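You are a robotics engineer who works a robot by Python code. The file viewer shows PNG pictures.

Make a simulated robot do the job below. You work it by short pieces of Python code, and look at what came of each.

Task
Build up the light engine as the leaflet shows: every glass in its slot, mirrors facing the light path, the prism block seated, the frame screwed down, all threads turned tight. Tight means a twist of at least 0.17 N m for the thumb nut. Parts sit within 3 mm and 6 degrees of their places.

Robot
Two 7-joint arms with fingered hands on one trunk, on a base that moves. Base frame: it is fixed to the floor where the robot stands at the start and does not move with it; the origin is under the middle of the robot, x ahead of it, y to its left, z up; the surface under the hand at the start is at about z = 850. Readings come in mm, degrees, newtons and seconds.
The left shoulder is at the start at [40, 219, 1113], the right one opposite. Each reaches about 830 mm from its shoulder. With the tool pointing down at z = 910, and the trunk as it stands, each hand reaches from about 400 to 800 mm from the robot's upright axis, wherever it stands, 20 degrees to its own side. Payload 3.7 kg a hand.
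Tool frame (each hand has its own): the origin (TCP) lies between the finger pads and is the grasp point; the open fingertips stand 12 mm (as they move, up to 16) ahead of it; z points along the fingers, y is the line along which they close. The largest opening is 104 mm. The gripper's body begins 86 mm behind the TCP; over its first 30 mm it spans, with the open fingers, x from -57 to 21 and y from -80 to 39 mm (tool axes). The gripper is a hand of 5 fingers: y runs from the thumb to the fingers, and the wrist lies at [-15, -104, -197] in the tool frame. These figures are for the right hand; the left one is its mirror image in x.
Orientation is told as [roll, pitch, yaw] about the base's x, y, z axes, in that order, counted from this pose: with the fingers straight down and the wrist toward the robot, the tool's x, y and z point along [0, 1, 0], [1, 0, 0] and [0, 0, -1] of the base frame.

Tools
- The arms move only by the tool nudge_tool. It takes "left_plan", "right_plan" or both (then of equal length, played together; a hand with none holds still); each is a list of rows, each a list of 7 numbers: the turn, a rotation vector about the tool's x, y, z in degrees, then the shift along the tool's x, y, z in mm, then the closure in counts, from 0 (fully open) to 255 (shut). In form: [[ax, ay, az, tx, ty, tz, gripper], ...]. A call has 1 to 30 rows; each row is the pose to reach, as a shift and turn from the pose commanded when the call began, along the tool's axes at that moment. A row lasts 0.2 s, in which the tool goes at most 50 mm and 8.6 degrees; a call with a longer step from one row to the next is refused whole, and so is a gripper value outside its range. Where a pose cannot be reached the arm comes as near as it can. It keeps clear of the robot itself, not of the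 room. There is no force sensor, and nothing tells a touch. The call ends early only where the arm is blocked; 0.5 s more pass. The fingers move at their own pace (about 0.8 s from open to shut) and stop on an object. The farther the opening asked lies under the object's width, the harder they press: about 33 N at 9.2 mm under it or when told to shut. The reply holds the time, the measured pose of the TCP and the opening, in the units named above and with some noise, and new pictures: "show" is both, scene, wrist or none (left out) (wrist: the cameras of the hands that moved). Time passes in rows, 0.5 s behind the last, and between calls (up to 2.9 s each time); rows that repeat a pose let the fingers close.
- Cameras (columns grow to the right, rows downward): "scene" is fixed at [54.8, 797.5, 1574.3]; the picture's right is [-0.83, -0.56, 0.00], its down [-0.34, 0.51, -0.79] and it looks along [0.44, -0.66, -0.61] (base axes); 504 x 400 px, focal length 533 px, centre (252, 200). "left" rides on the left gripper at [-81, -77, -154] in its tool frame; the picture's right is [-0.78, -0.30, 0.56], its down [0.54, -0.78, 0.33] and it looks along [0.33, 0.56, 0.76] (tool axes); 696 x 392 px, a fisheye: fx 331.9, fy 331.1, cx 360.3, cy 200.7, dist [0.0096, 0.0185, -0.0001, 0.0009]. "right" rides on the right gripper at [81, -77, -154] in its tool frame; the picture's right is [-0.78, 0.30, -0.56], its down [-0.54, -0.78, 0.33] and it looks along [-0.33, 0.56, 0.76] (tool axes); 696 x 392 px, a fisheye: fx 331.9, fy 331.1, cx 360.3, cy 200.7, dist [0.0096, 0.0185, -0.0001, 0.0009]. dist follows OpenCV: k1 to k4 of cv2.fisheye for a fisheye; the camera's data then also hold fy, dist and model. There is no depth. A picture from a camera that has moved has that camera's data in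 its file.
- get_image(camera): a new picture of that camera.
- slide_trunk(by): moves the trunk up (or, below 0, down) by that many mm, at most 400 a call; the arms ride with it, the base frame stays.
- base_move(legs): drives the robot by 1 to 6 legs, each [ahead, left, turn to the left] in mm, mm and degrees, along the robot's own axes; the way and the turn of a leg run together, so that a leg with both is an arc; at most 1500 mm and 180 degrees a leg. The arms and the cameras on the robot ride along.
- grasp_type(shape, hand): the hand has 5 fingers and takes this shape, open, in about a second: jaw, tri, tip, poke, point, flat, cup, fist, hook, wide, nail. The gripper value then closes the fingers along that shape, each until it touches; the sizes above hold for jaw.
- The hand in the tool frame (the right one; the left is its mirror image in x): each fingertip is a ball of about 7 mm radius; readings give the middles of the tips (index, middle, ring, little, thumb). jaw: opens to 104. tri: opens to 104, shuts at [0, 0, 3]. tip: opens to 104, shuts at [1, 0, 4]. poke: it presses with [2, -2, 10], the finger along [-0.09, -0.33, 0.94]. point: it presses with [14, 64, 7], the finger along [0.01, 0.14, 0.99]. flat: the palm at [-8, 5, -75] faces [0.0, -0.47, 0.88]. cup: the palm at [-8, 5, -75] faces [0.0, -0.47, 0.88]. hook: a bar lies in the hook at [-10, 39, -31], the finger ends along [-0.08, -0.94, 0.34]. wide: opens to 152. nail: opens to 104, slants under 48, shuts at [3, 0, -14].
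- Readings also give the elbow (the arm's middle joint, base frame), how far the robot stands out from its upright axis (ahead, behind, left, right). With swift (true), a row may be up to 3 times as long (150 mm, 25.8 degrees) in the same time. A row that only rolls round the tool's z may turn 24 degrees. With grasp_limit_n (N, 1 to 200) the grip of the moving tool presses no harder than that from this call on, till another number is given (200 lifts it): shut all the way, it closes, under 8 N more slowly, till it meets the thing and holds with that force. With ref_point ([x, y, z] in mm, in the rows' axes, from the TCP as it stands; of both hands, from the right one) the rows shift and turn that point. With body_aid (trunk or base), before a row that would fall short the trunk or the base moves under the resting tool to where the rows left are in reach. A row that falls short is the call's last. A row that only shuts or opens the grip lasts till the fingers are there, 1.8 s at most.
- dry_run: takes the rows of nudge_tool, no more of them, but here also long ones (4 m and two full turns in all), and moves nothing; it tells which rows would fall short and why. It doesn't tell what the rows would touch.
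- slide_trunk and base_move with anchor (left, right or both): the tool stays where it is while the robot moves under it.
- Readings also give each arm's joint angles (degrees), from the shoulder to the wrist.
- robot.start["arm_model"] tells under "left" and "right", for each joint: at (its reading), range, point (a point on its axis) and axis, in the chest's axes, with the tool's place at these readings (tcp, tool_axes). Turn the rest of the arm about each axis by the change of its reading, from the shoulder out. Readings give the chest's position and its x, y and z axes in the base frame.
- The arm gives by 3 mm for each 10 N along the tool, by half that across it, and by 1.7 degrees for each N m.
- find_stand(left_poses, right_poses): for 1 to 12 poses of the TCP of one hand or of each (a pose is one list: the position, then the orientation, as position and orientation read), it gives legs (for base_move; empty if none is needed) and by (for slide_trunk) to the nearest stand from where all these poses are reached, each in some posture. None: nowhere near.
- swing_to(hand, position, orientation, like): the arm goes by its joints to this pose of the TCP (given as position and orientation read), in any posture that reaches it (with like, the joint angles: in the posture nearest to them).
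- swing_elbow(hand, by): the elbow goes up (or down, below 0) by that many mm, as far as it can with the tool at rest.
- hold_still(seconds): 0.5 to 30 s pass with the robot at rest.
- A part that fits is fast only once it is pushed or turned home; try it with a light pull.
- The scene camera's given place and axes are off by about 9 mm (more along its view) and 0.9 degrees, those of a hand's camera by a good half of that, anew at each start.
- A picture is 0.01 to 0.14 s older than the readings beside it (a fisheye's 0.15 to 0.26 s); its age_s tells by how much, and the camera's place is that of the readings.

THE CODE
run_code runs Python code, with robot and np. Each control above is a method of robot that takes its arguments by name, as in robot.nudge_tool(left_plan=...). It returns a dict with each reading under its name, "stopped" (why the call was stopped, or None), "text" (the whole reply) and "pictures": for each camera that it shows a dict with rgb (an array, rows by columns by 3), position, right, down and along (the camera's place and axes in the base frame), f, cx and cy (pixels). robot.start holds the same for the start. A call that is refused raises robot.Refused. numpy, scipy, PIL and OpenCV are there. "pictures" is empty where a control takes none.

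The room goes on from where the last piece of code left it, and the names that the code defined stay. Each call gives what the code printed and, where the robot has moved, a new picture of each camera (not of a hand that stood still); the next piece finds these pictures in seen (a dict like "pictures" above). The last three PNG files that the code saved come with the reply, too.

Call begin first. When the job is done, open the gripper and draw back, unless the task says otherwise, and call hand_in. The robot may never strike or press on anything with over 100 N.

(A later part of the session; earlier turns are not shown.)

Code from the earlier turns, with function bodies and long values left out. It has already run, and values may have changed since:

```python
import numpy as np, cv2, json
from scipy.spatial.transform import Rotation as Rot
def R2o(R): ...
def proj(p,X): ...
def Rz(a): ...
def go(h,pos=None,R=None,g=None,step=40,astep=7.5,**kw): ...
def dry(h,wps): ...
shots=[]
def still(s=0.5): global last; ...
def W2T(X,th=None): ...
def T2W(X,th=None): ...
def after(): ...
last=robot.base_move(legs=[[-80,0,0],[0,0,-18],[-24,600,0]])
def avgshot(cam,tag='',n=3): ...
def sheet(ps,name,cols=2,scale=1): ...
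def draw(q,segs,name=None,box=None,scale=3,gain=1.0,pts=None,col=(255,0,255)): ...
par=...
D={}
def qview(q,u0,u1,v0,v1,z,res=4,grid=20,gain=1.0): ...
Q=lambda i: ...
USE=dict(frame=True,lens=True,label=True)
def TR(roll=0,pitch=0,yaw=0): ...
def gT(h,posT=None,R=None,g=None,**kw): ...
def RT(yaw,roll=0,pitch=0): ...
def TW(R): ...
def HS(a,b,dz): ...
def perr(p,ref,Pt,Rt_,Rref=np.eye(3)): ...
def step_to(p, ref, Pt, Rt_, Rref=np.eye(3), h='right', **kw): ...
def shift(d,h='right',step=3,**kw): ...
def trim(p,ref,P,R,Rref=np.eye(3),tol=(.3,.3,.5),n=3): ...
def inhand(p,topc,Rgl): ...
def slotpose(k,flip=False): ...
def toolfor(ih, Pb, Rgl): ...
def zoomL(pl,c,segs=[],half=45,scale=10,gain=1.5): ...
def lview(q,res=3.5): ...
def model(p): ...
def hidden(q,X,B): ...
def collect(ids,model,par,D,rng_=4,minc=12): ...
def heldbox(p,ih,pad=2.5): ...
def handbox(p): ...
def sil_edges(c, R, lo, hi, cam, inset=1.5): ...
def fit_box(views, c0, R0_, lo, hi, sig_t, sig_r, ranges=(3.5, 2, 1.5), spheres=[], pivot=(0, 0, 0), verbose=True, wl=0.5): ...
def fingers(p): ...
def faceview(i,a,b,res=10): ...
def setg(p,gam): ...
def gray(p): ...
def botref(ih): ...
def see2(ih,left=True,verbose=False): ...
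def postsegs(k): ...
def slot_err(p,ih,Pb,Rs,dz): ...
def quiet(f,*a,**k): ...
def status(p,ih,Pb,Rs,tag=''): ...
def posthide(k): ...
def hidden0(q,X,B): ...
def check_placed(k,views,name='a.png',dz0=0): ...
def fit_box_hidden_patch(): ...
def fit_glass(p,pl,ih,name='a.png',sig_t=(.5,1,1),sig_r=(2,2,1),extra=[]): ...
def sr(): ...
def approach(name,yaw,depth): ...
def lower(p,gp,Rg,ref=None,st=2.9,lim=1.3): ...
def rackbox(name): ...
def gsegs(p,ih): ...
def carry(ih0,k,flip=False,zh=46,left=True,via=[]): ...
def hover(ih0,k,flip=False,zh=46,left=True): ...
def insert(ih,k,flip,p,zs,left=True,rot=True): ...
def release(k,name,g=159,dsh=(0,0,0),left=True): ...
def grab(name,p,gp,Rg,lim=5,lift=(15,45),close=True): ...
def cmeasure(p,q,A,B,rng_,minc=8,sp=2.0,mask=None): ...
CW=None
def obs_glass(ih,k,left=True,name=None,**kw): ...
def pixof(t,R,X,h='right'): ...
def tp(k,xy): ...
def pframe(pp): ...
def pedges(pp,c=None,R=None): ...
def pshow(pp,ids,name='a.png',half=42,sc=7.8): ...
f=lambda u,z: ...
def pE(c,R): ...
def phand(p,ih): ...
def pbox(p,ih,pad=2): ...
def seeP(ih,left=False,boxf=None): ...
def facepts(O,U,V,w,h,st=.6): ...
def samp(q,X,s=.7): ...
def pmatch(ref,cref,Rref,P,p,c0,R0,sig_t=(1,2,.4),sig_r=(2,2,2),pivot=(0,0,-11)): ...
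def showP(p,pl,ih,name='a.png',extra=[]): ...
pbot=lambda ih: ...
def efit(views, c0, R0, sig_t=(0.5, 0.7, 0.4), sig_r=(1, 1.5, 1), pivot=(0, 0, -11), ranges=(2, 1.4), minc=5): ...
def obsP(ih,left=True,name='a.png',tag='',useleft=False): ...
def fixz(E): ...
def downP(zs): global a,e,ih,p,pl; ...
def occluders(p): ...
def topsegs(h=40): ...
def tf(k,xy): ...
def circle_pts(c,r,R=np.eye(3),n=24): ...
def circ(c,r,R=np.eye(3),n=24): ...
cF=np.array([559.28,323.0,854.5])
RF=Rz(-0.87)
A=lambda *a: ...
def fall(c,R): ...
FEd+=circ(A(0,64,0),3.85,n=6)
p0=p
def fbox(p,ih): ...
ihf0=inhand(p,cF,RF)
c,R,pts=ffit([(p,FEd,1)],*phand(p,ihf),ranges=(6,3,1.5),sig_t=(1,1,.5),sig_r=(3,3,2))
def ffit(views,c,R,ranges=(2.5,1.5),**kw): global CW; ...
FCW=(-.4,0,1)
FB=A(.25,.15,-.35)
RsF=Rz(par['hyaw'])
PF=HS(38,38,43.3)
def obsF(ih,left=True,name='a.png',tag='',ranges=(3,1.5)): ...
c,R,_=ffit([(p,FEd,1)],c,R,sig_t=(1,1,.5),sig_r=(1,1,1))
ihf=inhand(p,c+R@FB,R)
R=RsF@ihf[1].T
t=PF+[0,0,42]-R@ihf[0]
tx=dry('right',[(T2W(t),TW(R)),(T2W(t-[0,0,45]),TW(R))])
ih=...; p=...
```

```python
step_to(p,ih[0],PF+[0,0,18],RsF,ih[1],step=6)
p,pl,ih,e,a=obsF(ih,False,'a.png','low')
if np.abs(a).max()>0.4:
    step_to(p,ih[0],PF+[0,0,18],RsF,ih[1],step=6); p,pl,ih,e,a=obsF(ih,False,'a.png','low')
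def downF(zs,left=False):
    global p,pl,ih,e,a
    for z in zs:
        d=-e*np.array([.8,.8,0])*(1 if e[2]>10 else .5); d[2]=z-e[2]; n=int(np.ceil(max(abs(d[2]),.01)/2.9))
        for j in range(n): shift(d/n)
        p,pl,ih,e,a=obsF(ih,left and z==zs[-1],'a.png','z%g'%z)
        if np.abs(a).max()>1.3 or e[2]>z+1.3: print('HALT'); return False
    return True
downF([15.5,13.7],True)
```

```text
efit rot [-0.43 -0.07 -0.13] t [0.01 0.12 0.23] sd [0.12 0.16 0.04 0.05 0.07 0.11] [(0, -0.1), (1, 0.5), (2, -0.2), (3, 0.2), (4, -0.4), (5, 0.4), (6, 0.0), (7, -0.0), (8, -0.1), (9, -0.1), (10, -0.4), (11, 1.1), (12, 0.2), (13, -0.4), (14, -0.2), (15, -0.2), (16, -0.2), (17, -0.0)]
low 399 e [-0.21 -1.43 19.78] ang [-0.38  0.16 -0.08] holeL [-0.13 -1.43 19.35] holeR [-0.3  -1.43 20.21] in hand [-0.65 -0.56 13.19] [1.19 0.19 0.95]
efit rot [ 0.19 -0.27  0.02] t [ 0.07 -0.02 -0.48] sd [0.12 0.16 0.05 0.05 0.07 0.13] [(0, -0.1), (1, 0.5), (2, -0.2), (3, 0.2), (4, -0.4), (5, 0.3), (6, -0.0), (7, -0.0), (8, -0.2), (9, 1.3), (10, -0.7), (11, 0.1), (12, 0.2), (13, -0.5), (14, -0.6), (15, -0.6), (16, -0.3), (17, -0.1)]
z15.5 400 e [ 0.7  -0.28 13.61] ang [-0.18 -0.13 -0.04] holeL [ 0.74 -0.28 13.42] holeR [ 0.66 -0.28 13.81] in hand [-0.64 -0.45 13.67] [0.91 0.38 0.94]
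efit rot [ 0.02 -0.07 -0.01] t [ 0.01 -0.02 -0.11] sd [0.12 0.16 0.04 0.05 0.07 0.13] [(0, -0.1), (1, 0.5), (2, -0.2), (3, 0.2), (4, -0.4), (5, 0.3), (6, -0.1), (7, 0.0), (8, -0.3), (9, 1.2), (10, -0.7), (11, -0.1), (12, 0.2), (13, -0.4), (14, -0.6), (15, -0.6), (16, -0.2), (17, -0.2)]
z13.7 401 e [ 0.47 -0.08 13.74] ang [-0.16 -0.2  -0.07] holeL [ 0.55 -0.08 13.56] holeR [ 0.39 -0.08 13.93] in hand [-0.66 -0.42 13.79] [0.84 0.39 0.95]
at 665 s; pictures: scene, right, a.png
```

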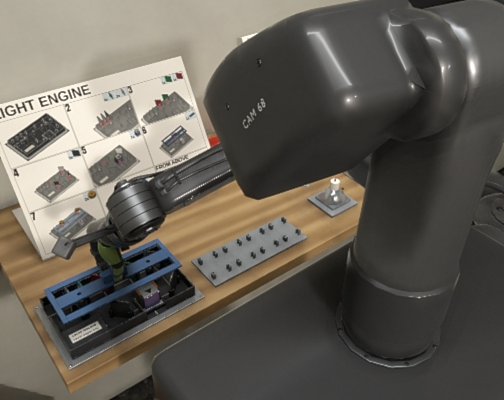

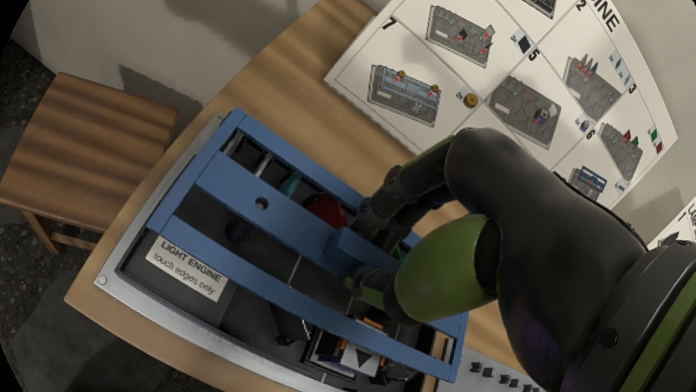

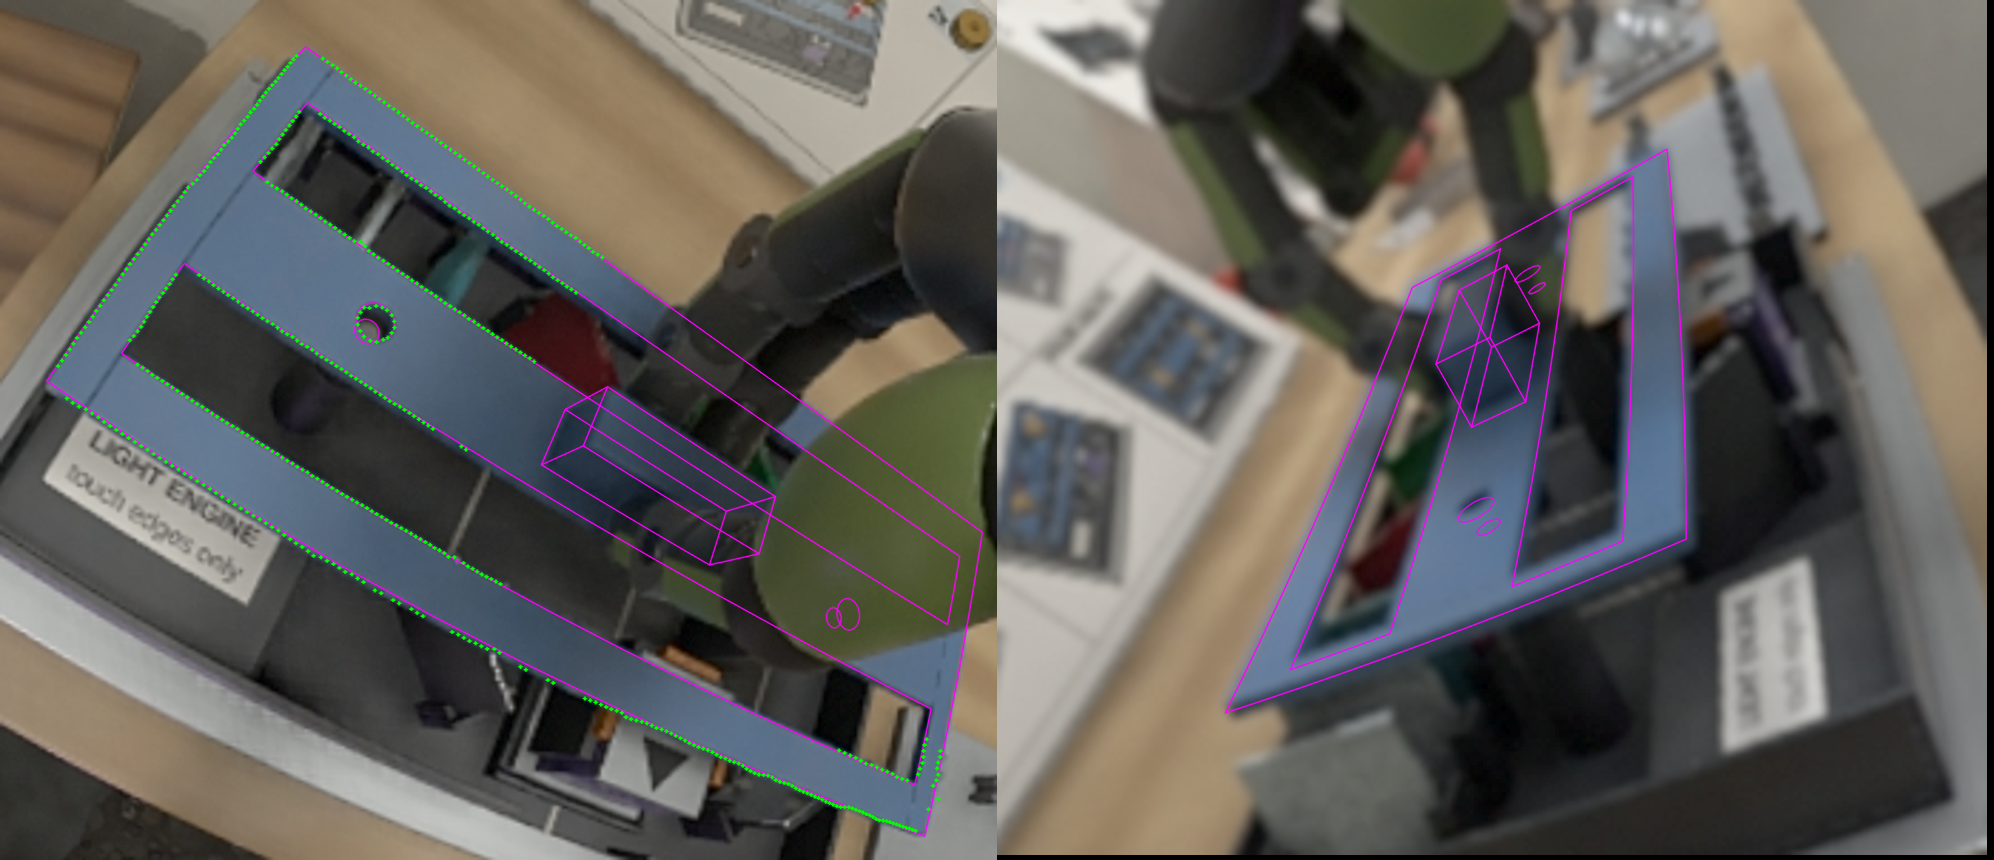

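```python
downF([11.3,8.6,5.8,3.0],True)
```

```text
efit rot [0.07 0.07 0.02] t [-0.08 -0.01  0.11] sd [0.12 0.16 0.04 0.05 0.07 0.13] [(0, -0.1), (1, 0.5), (2, -0.3), (3, 0.1), (4, -0.6), (5, 0.3), (6, -0.0), (7, -0.0), (8, -0.2), (9, 0.9), (10, -0.9), (11, -0.1), (12, 0.1), (13, -0.3), (14, -0.5), (15, -0.3), (16, -0.2), (17, -0.1)]
z11.3 403 e [-0.63  0.06 11.42] ang [-0.11 -0.11 -0.04] holeL [-0.59  0.06 11.29] holeR [-0.67  0.06 11.54] in hand [-0.65 -0.51 13.68] [0.92 0.46 0.93]
efit rot [0.1  0.13 0.09] t [ 0.02 -0.02  0.15] sd [0.12 0.16 0.04 0.05 0.07 0.12] [(0, -0.1), (1, 0.6), (2, -0.2), (3, 0.2), (4, -0.6), (5, 0.3), (6, 0.0), (7, -0.0), (8, 0.0), (9, 0.1), (10, -0.6), (11, 0.1), (12, -0.4), (13, -0.5), (14, -0.4), (15, -0.1), (16, -0.2), (17, -0.1)]
z8.6 404 e [ 0.39 -0.67  8.27] ang [-0.    0.04  0.03] holeL [ 0.35 -0.67  8.27] holeR [ 0.43 -0.67  8.27] in hand [-0.65 -0.51 13.53] [1.04 0.57 0.84]
efit rot [-0.08  0.2  -0.06] t [-0.01 -0.01 -0.02] sd [0.13 0.18 0.05 0.05 0.08 0.13] [(0, -0.1), (1, 0.4), (2, -0.3), (3, 0.2), (4, -0.5), (5, 0.4), (6, -0.1), (7, 0.0), (8, -0.2), (9, -0.1), (10, -0.7), (11, 0.2), (12, -0.8), (13, -0.7), (14, -0.7), (15, -0.9), (16, -0.8)]
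z5.8 405 e [0.   0.18 5.78] ang [-0.07  0.22 -0.02] holeL [0.02 0.18 5.7 ] holeR [-0.02  0.18  5.85] in hand [-0.68 -0.56 13.54] [1.24 0.48 0.9 ]
efit rot [-0.07 -0.54 -0.01] t [-0.02  0.09 -0.01] sd [0.12 0.18 0.04 0.05 0.07 0.12] [(0, -0.1), (1, 0.7), (2, -0.2), (3, 0.1), (4, -0.6), (5, 0.2), (6, -0.1), (7, 0.2), (8, -0.1), (9, 0.1), (10, -0.8), (11, -0.1), (12, -0.8), (13, -0.7), (14, -0.2), (15, -0.3), (16, -0.5), (17, -0.8)]
z3 406 e [ 0.01 -0.4   3.43] ang [-0.14 -0.31 -0.03] holeL [ 0.04 -0.4   3.27] holeR [-0.03 -0.4   3.59] in hand [-0.6  -0.49 13.55] [0.7  0.4  0.91]
at 670 s; pictures: scene, right, a.png
```

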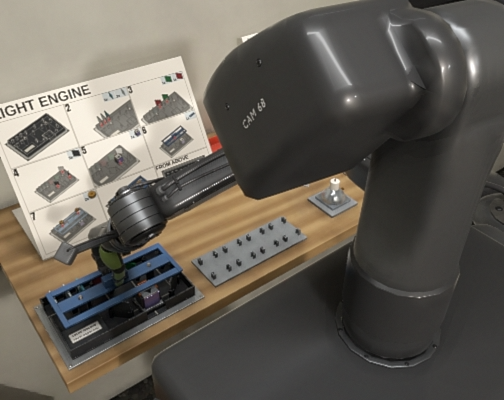

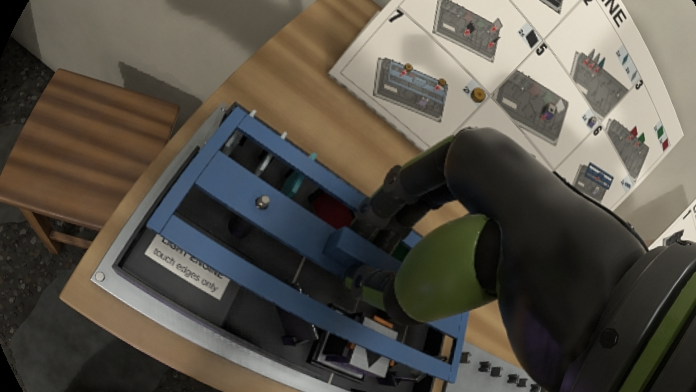

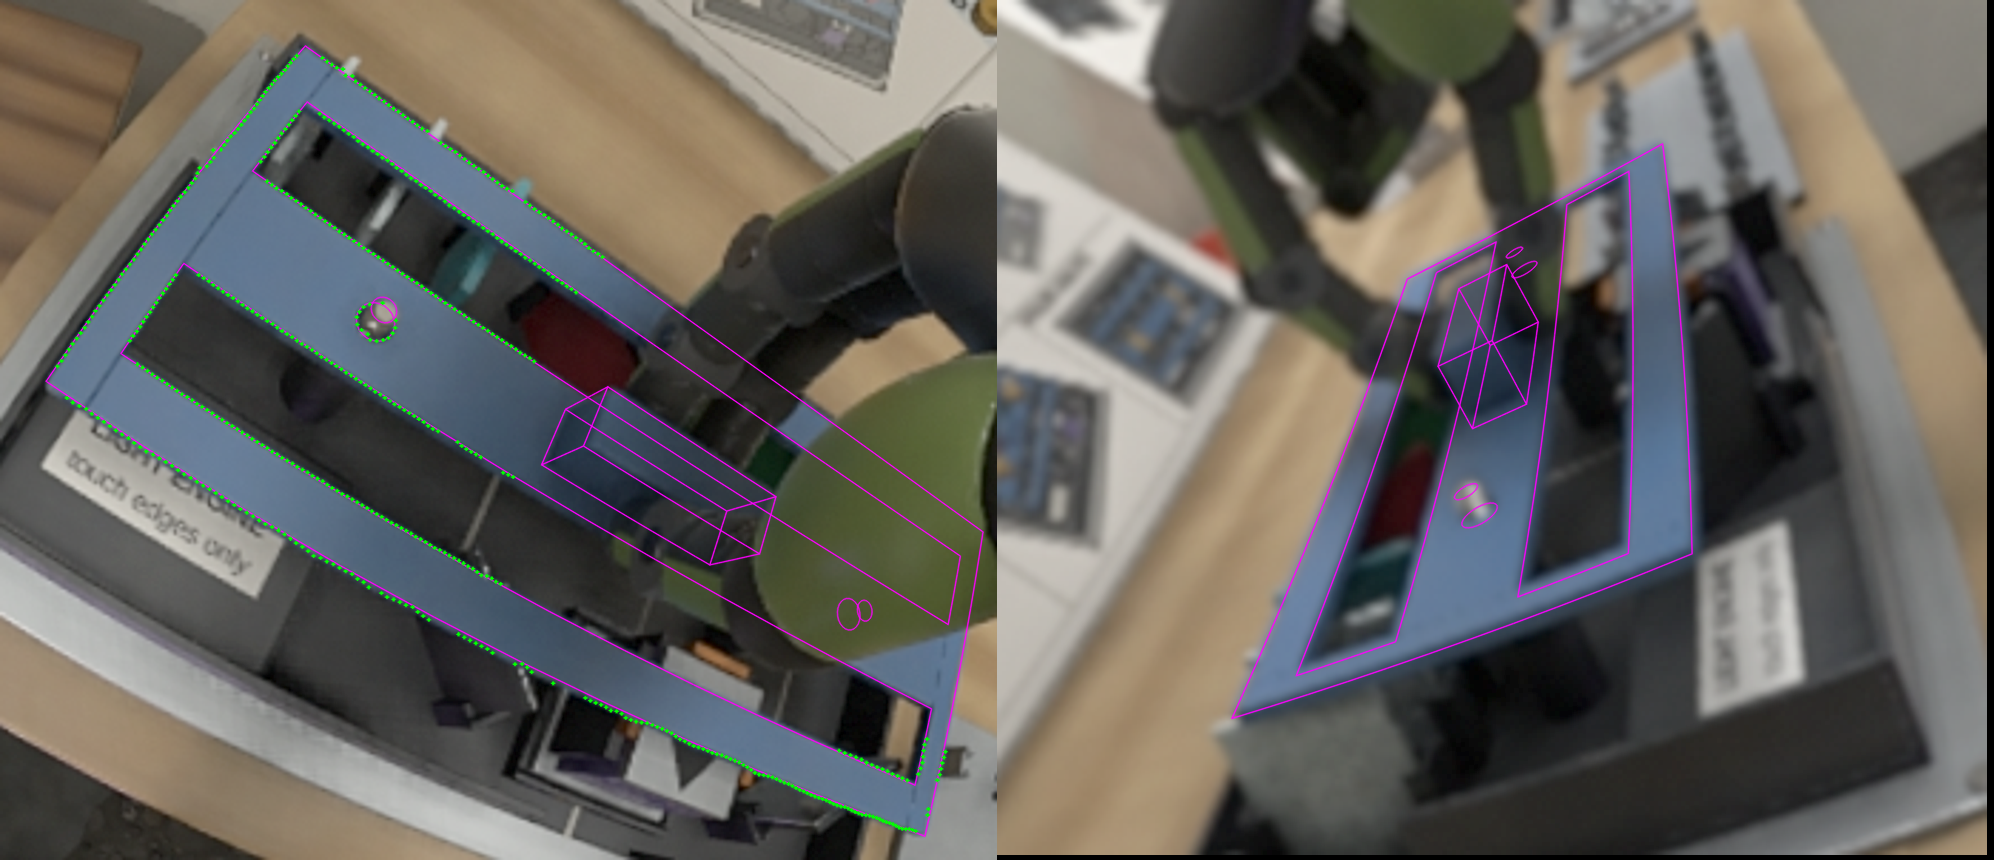

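```python
ok=downF([1.0,0.0])
if ok:
    go('right',g=185,verbose=False); still(1.0); print(last['right_opening'],last['right_fingertips'])
    for j in range(3): shift([0,0,2.9])
    shift([0,0,45],step=10)
    _occ2=occluders
    def occluders(p):
        B=_occ2(p)
        if p.get('id',0)>=FRID: B=B+[(PF+RsF@[x,0,-1.5],RsF,A(hx,110,3.)) for x,hx in((0,13.5),(38.1,7.5),(-38.1,7.5))]+[(PF+RsF@[0,y,-1.5],RsF,A(45,6,3.)) for y in(-104,104)]+[(PF+[0,0,8],RsF,A(8,23,10.))]+[(HS(38,b,49),RsF,A(14,14,8.)) for b in(102,-26)]
        return B
    FRID=len(shots)
    p,pl=see2(None,True)
    c,R,pts=ffit([(p,FEd,1)],PF-FB,RsF,sig_t=(1,1,1),sig_r=(1,1,1)); c=c+FB; print(c-PF,np.degrees(Rot.from_matrix(R@RsF.T).as_rotvec()))
    draw(Q(p['id']),fall(c,R),'a.png',(130,90,480,392),4,1.4,pts[p['id']]);
```

```text
efit rot [ 0.07 -0.04  0.02] t [ 0.08 -0.05  0.06] sd [0.13 0.18 0.04 0.05 0.07 0.13] [(0, -0.1), (1, 0.7), (2, -0.3), (3, 0.2), (4, -0.5), (5, 0.2), (6, -0.0), (7, 0.4), (8, 0.0), (9, -0.2), (10, -0.7), (11, 0.1), (12, 0.1), (13, -0.7), (14, -0.8), (15, -0.5), (16, -0.6), (17, -0.4)]
z1 408 e [-0.59 -0.41  0.88] ang [-0.07 -0.39 -0.01] holeL [-0.58 -0.41  0.8 ] holeR [-0.6  -0.41  0.96] in hand [-0.65 -0.4  13.49] [0.66 0.47 0.89]
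efit rot [-0.    0.21  0.01] t [-0.05  0.03 -0.03] sd [0.13 0.17 0.04 0.05 0.07 0.12] [(0, -0.1), (1, 0.7), (2, -0.4), (3, 0.2), (4, -0.5), (5, 0.2), (6, 0.0), (7, 0.1), (8, 0.0), (9, -0.1), (10, -0.8), (11, 0.1), (12, 0.3), (13, -0.5), (14, -0.4), (15, -0.0), (16, -0.6), (17, 0.3)]
z0 409 e [-0.27 -0.04  0.69] ang [-0.09 -0.13  0.01] holeL [-0.28 -0.04  0.59] holeR [-0.26 -0.04  0.79] in hand [-0.61 -0.49 13.52] [0.87 0.47 0.88]
28.2 [[8.1, 21.4, 3.7], [-9.2, 22.1, 4.2], [-25.2, -6.8, -55.7], [-36.0, -8.9, -61.6], [0.1, -24.0, 2.9]]
efit rot [-0.59 -0.68  0.  ] t [-0.23  0.28  0.26] sd [0.21 0.29 0.05 0.05 0.11 0.18] [(0, -0.1), (1, 0.8), (2, -0.2), (3, 0.6), (4, -0.4), (5, 0.2), (6, -0.0), (7, 0.2), (8, 0.1), (9, -0.0), (10, -0.6), (11, -0.0), (12, -0.4), (13, -0.0), (14, -0.5), (15, -1.3), (17, 0.4)]
[-0.11212842  0.17958074  0.26405009] [-0.59145301 -0.67890532  0.00394051]
at 678 s; pictures: scene, right, a.png
```

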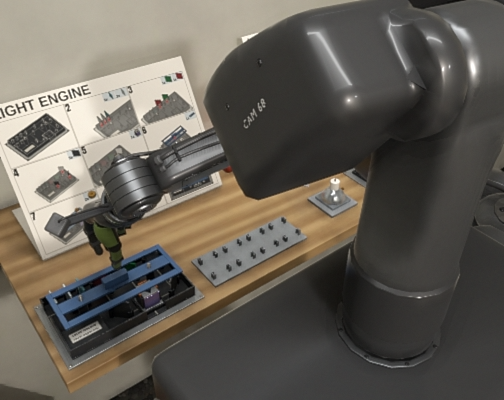

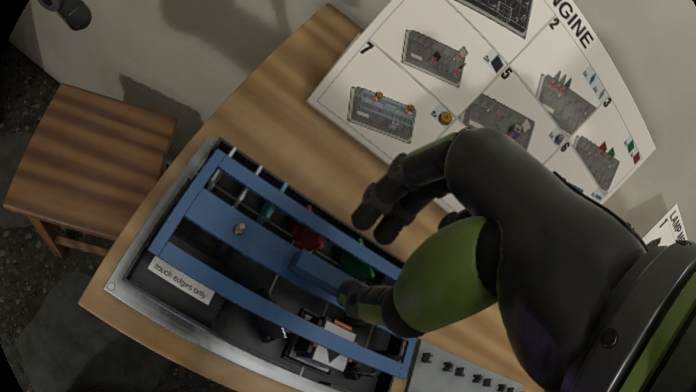

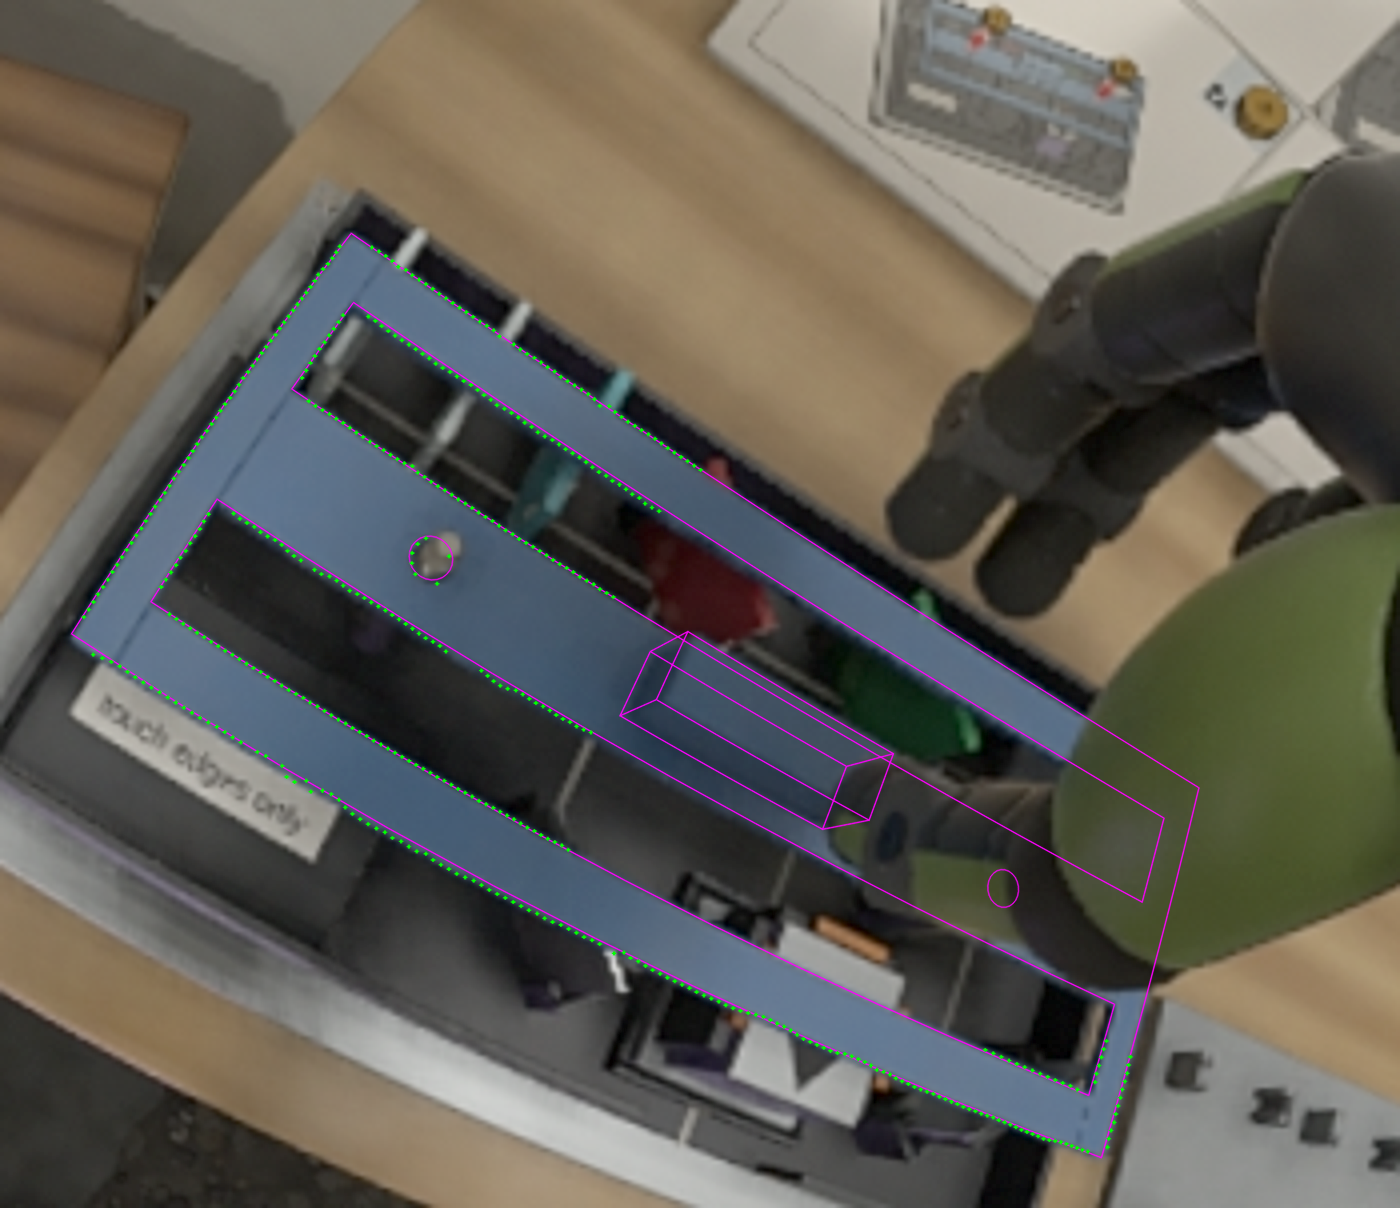

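```python
shift([-20,0,70],step=15)
print(last['text'])
ims=[qview(Q(i),-900,900,-1300,900,0,.42,200,1.8) for i in(378,317,344,387)]
sheet(ims,'a.png',2)
```

```text
time: 679.8
left_position: [691.6, 580.1, 1015.2]
left_orientation: [0.1, -60.0, -89.0]
left_opening: 103.8
left_shape: jaw
left_fingertips: [[-6.0, 58.4, 3.1], [11.1, 58.9, 3.3], [28.4, 59.3, -0.1], [42.1, 57.2, -18.8], [0.4, -59.3, 2.0]]
left_joint angles: [55.1, 46.4, -63.9, 57.8, -5.9, 65.5, 72.4]
left_elbow: [433.3, 909.2, 1095.9]
right_position: [579.0, 412.5, 1039.8]
right_orientation: [-0.5, -0.9, -17.5]
right_opening: 28.2
right_shape: tri
right_fingertips: [[7.8, 20.8, 4.0], [-9.2, 22.1, 4.2], [-25.2, -6.8, -55.7], [-36.0, -8.9, -61.6], [0.1, -24.0, 2.9]]
right_joint angles: [99.6, 17.0, -98.9, 98.6, 59.7, -78.5, 86.4]
right_elbow: [316.8, 182.7, 1271.2]
right joints allow a turn about the tool's z of: [110.0, -150.0]
trunk travel left (down, up): [-459.0, 12.0]
robot x, y, heading: [80.3, 568.2, -17.7]
stands out: [634.0, 297.0, 511.0, 351.0]
chest position: [81.5, 567.1, 1221.1]
chest axes: [[0.9523, -0.3052, -0.0029], [0.3052, 0.9523, -0.0014], [0.0032, 0.0004, 1.0]]
at 680 s; pictures: scene, right, a.png
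```

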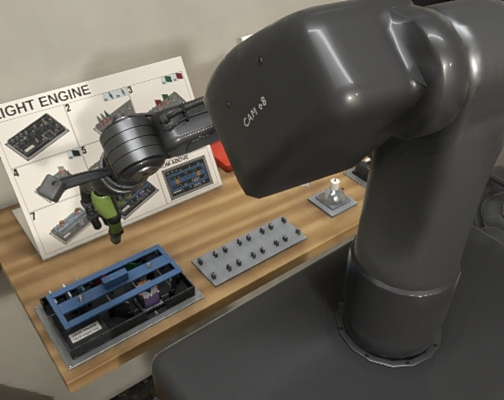

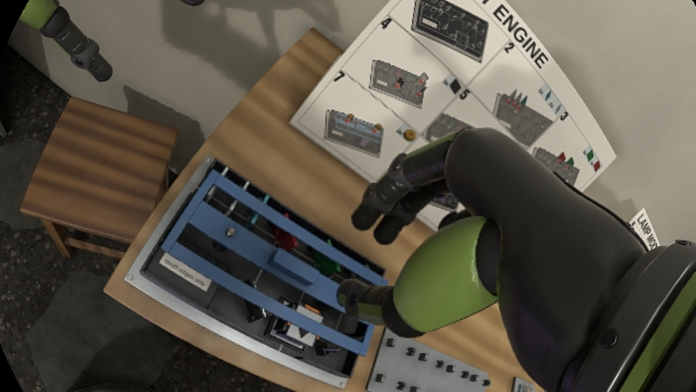

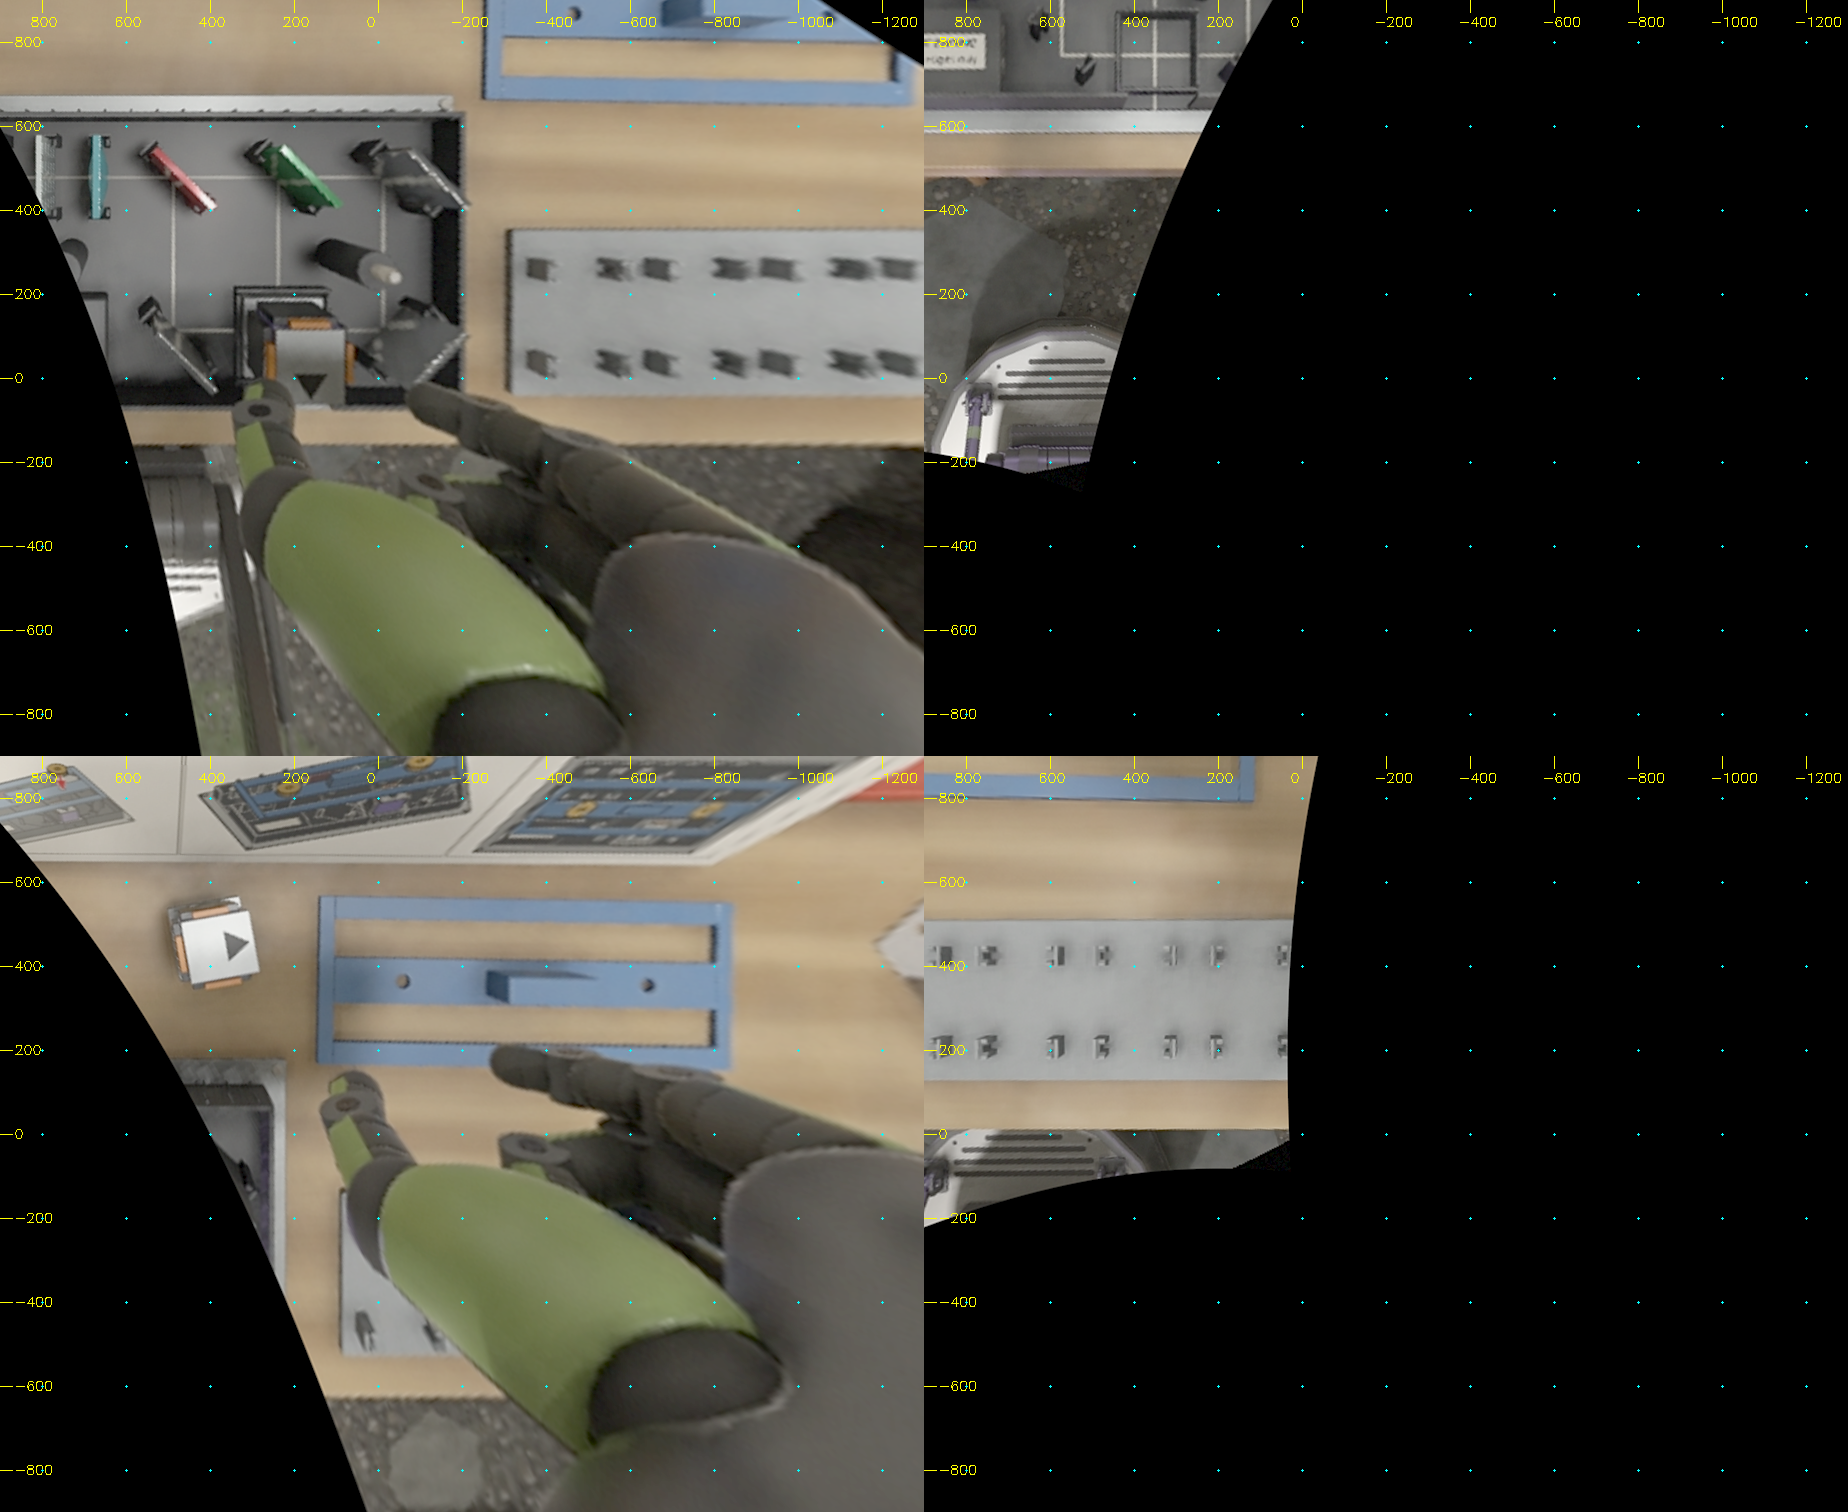

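```python
FL=[]
for t,R_ in [((330,250,1060),TR(0,0,-80)),((300,30,1080),TR(0,0,-115))]:
    tx=dry('right',[(T2W(np.array(t,float)),R_)]); print(tx[:150])
    if tx.startswith('every'):
        gT('right',np.array(t,float),R_,step=30,astep=7); print(last['right_joint angles']); still(.7); FL.append(avgshot('right','floor',2)['id'])
sheet([(255*(shots[i]['rgb']/255.)**(1/1.5)).astype(np.uint8) for i in FL],'a.png',1,2)
sheet([qview(Q(i),-900,900,-1300,900,0,.42,200,1.8) for i in FL],'b.png',2)
```

```text
every row is in reach
right fingertips at the last pose, as now bent (base frame): [[398.0, 110.0, 1056.0], [381.0, 112.0, 1056.0], [369.0, 143.0, 111
right t 682.7 pos [ 392.5  129.2 1060.8] ori [0.1, 0.2, -98.8] open 28.2 err [ 0.  -2.6  0.8] [ 0.2 -0.1 -0.2]
[116.3, 51.9, -115.4, 115.5, 78.6, -107.7, 138.3]
every row is in reach
right fingertips at the last pose, as now bent (base frame): [[286.0, -88.0, 1076.0], [273.0, -77.0, 1076.0], [281.0, -45.0, 113
right t 686.1 pos [ 295.8  -67.7 1078.6] ori [0.1, 0.2, -133.7] open 28.2 err [ 1.9 -0.5 -1.4] [ 0.1 -0.2 -0.1]
[123.1, 70.9, -121.6, 92.6, 72.3, -114.4, 128.7]
at 687 s; pictures: scene, right, a.png, b.png
```

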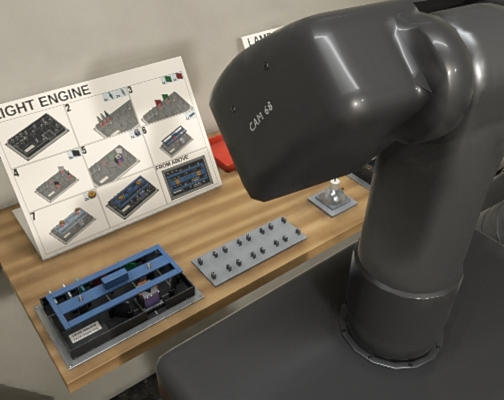

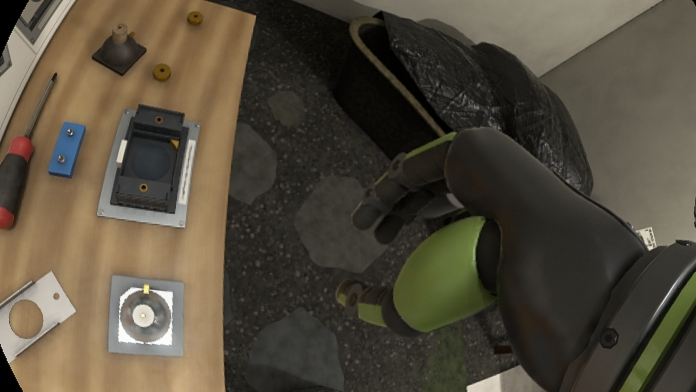

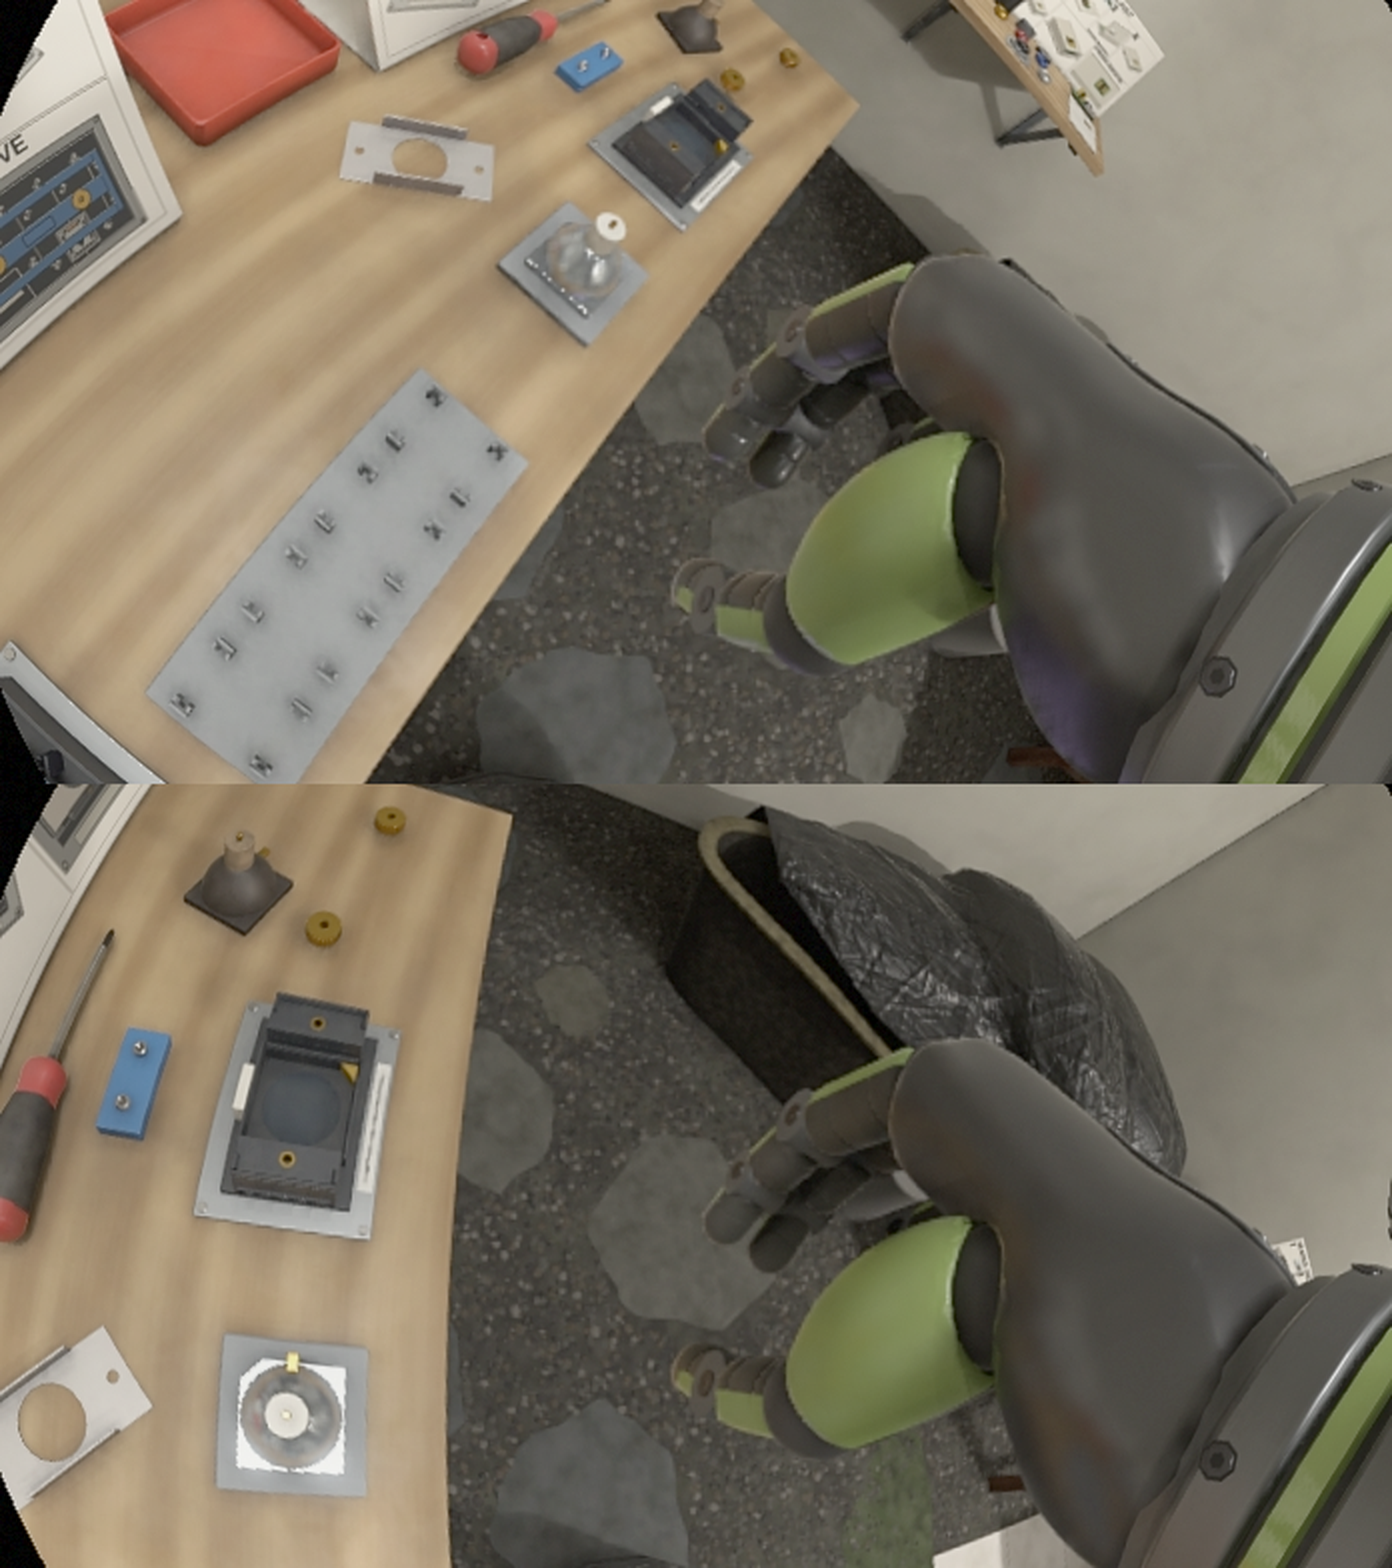

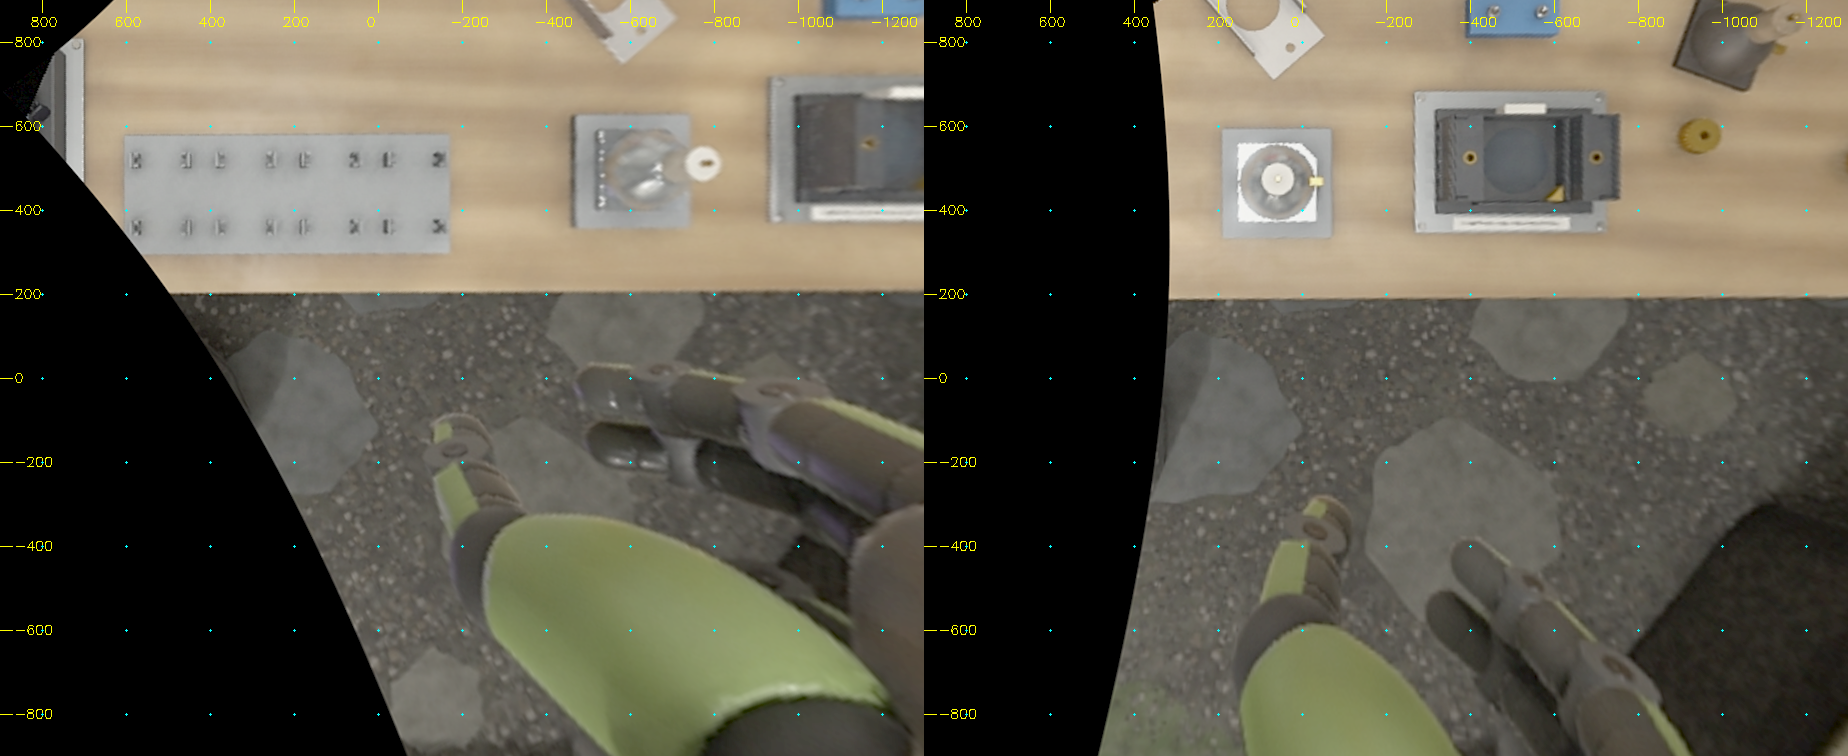

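```python
gT('right',np.array([360,280,1060.]),TR(0,0,-40),step=30,astep=7); print(last['right_joint angles'])
gT('left',np.array([450,770,1075.]),None,step=25); print(last['left_joint angles'])
last=robot.base_move(legs=[[0,-560,0]]); after()
x,y,hd=last['robot x, y, heading']; print(W2T(np.array([x,y,0.])))
NU=[np.array([462.4,-242.3,856]),np.array([444.3,-367.5,856])]
for yaw,t in [(-70,(420,-290,960)),(-30,(410,-310,960)),(10,(430,-310,960)),(50,(450,-300,960))]:
    t=np.array(t,float); print(yaw,t,pixof(t,RT(yaw),NU[0]),pixof(t,RT(yaw),NU[1])[:2],dry('right',[(T2W(t),TR(0,0,yaw))])[:30])
```

```text
right t 690.1 pos [ 432.5  149.8 1059.1] ori [0.0, -0.2, -58.7] open 28.2 err [ 2.  -0.8 -0.9] [-0.2 -0.1 -0.1]
[118.6, 56.3, -116.7, 121.2, 65.6, -88.8, 104.8]
left t 691.5 pos [ 673.1  584.6 1074.1] ori [0.1, -60.0, -88.9] open 103.8 err [ 1.1 -1.8 -0.9] [ 0.  -0.  -0.2]
[57.5, 54.2, -62.9, 72.1, -5.5, 58.0, 78.5]
None [-90.9, 42.4, -18.0] [-87.8, 38.7, 1219.3] [-457.0, 14.0]
left t 695.0 pos [ 504.    56.  1074.2] ori [0.0, -60.0, -88.9] open 103.8 err [0. 0. 0.] [0. 0. 0.]
right t 695.0 pos [ 261.7 -377.6 1059.2] ori [0.0, -0.1, -58.8] open 28.2 err [0. 0. 0.] [0. 0. 0.]
[-99.67350306  11.21440088   0.        ]
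-70 [ 420. -290.  960.] (array([214., 284.]), np.float64(263.0), array([ 470., -190., 1114.])) (array([327., 209.]), np.float64(314.0)) every row is in reach
right fi
-30 [ 410. -310.  960.] (array([208., 220.]), np.float64(273.0), array([ 384., -201., 1114.])) (array([344., 245.]), np.float64(313.0)) every row is in reach
right fi
10 [ 430. -310.  960.] (array([250., 204.]), np.float64(286.0), array([ 340., -244., 1114.])) (array([348., 309.]), np.float64(305.0)) every row is in reach
right fi
50 [ 450. -300.  960.] (array([287., 217.]), np.float64(293.0), array([ 338., -307., 1114.])) (array([306., 363.]), np.float64(285.0)) every row is in reach
right fi
at 695 s; pictures: scene, right, left
```

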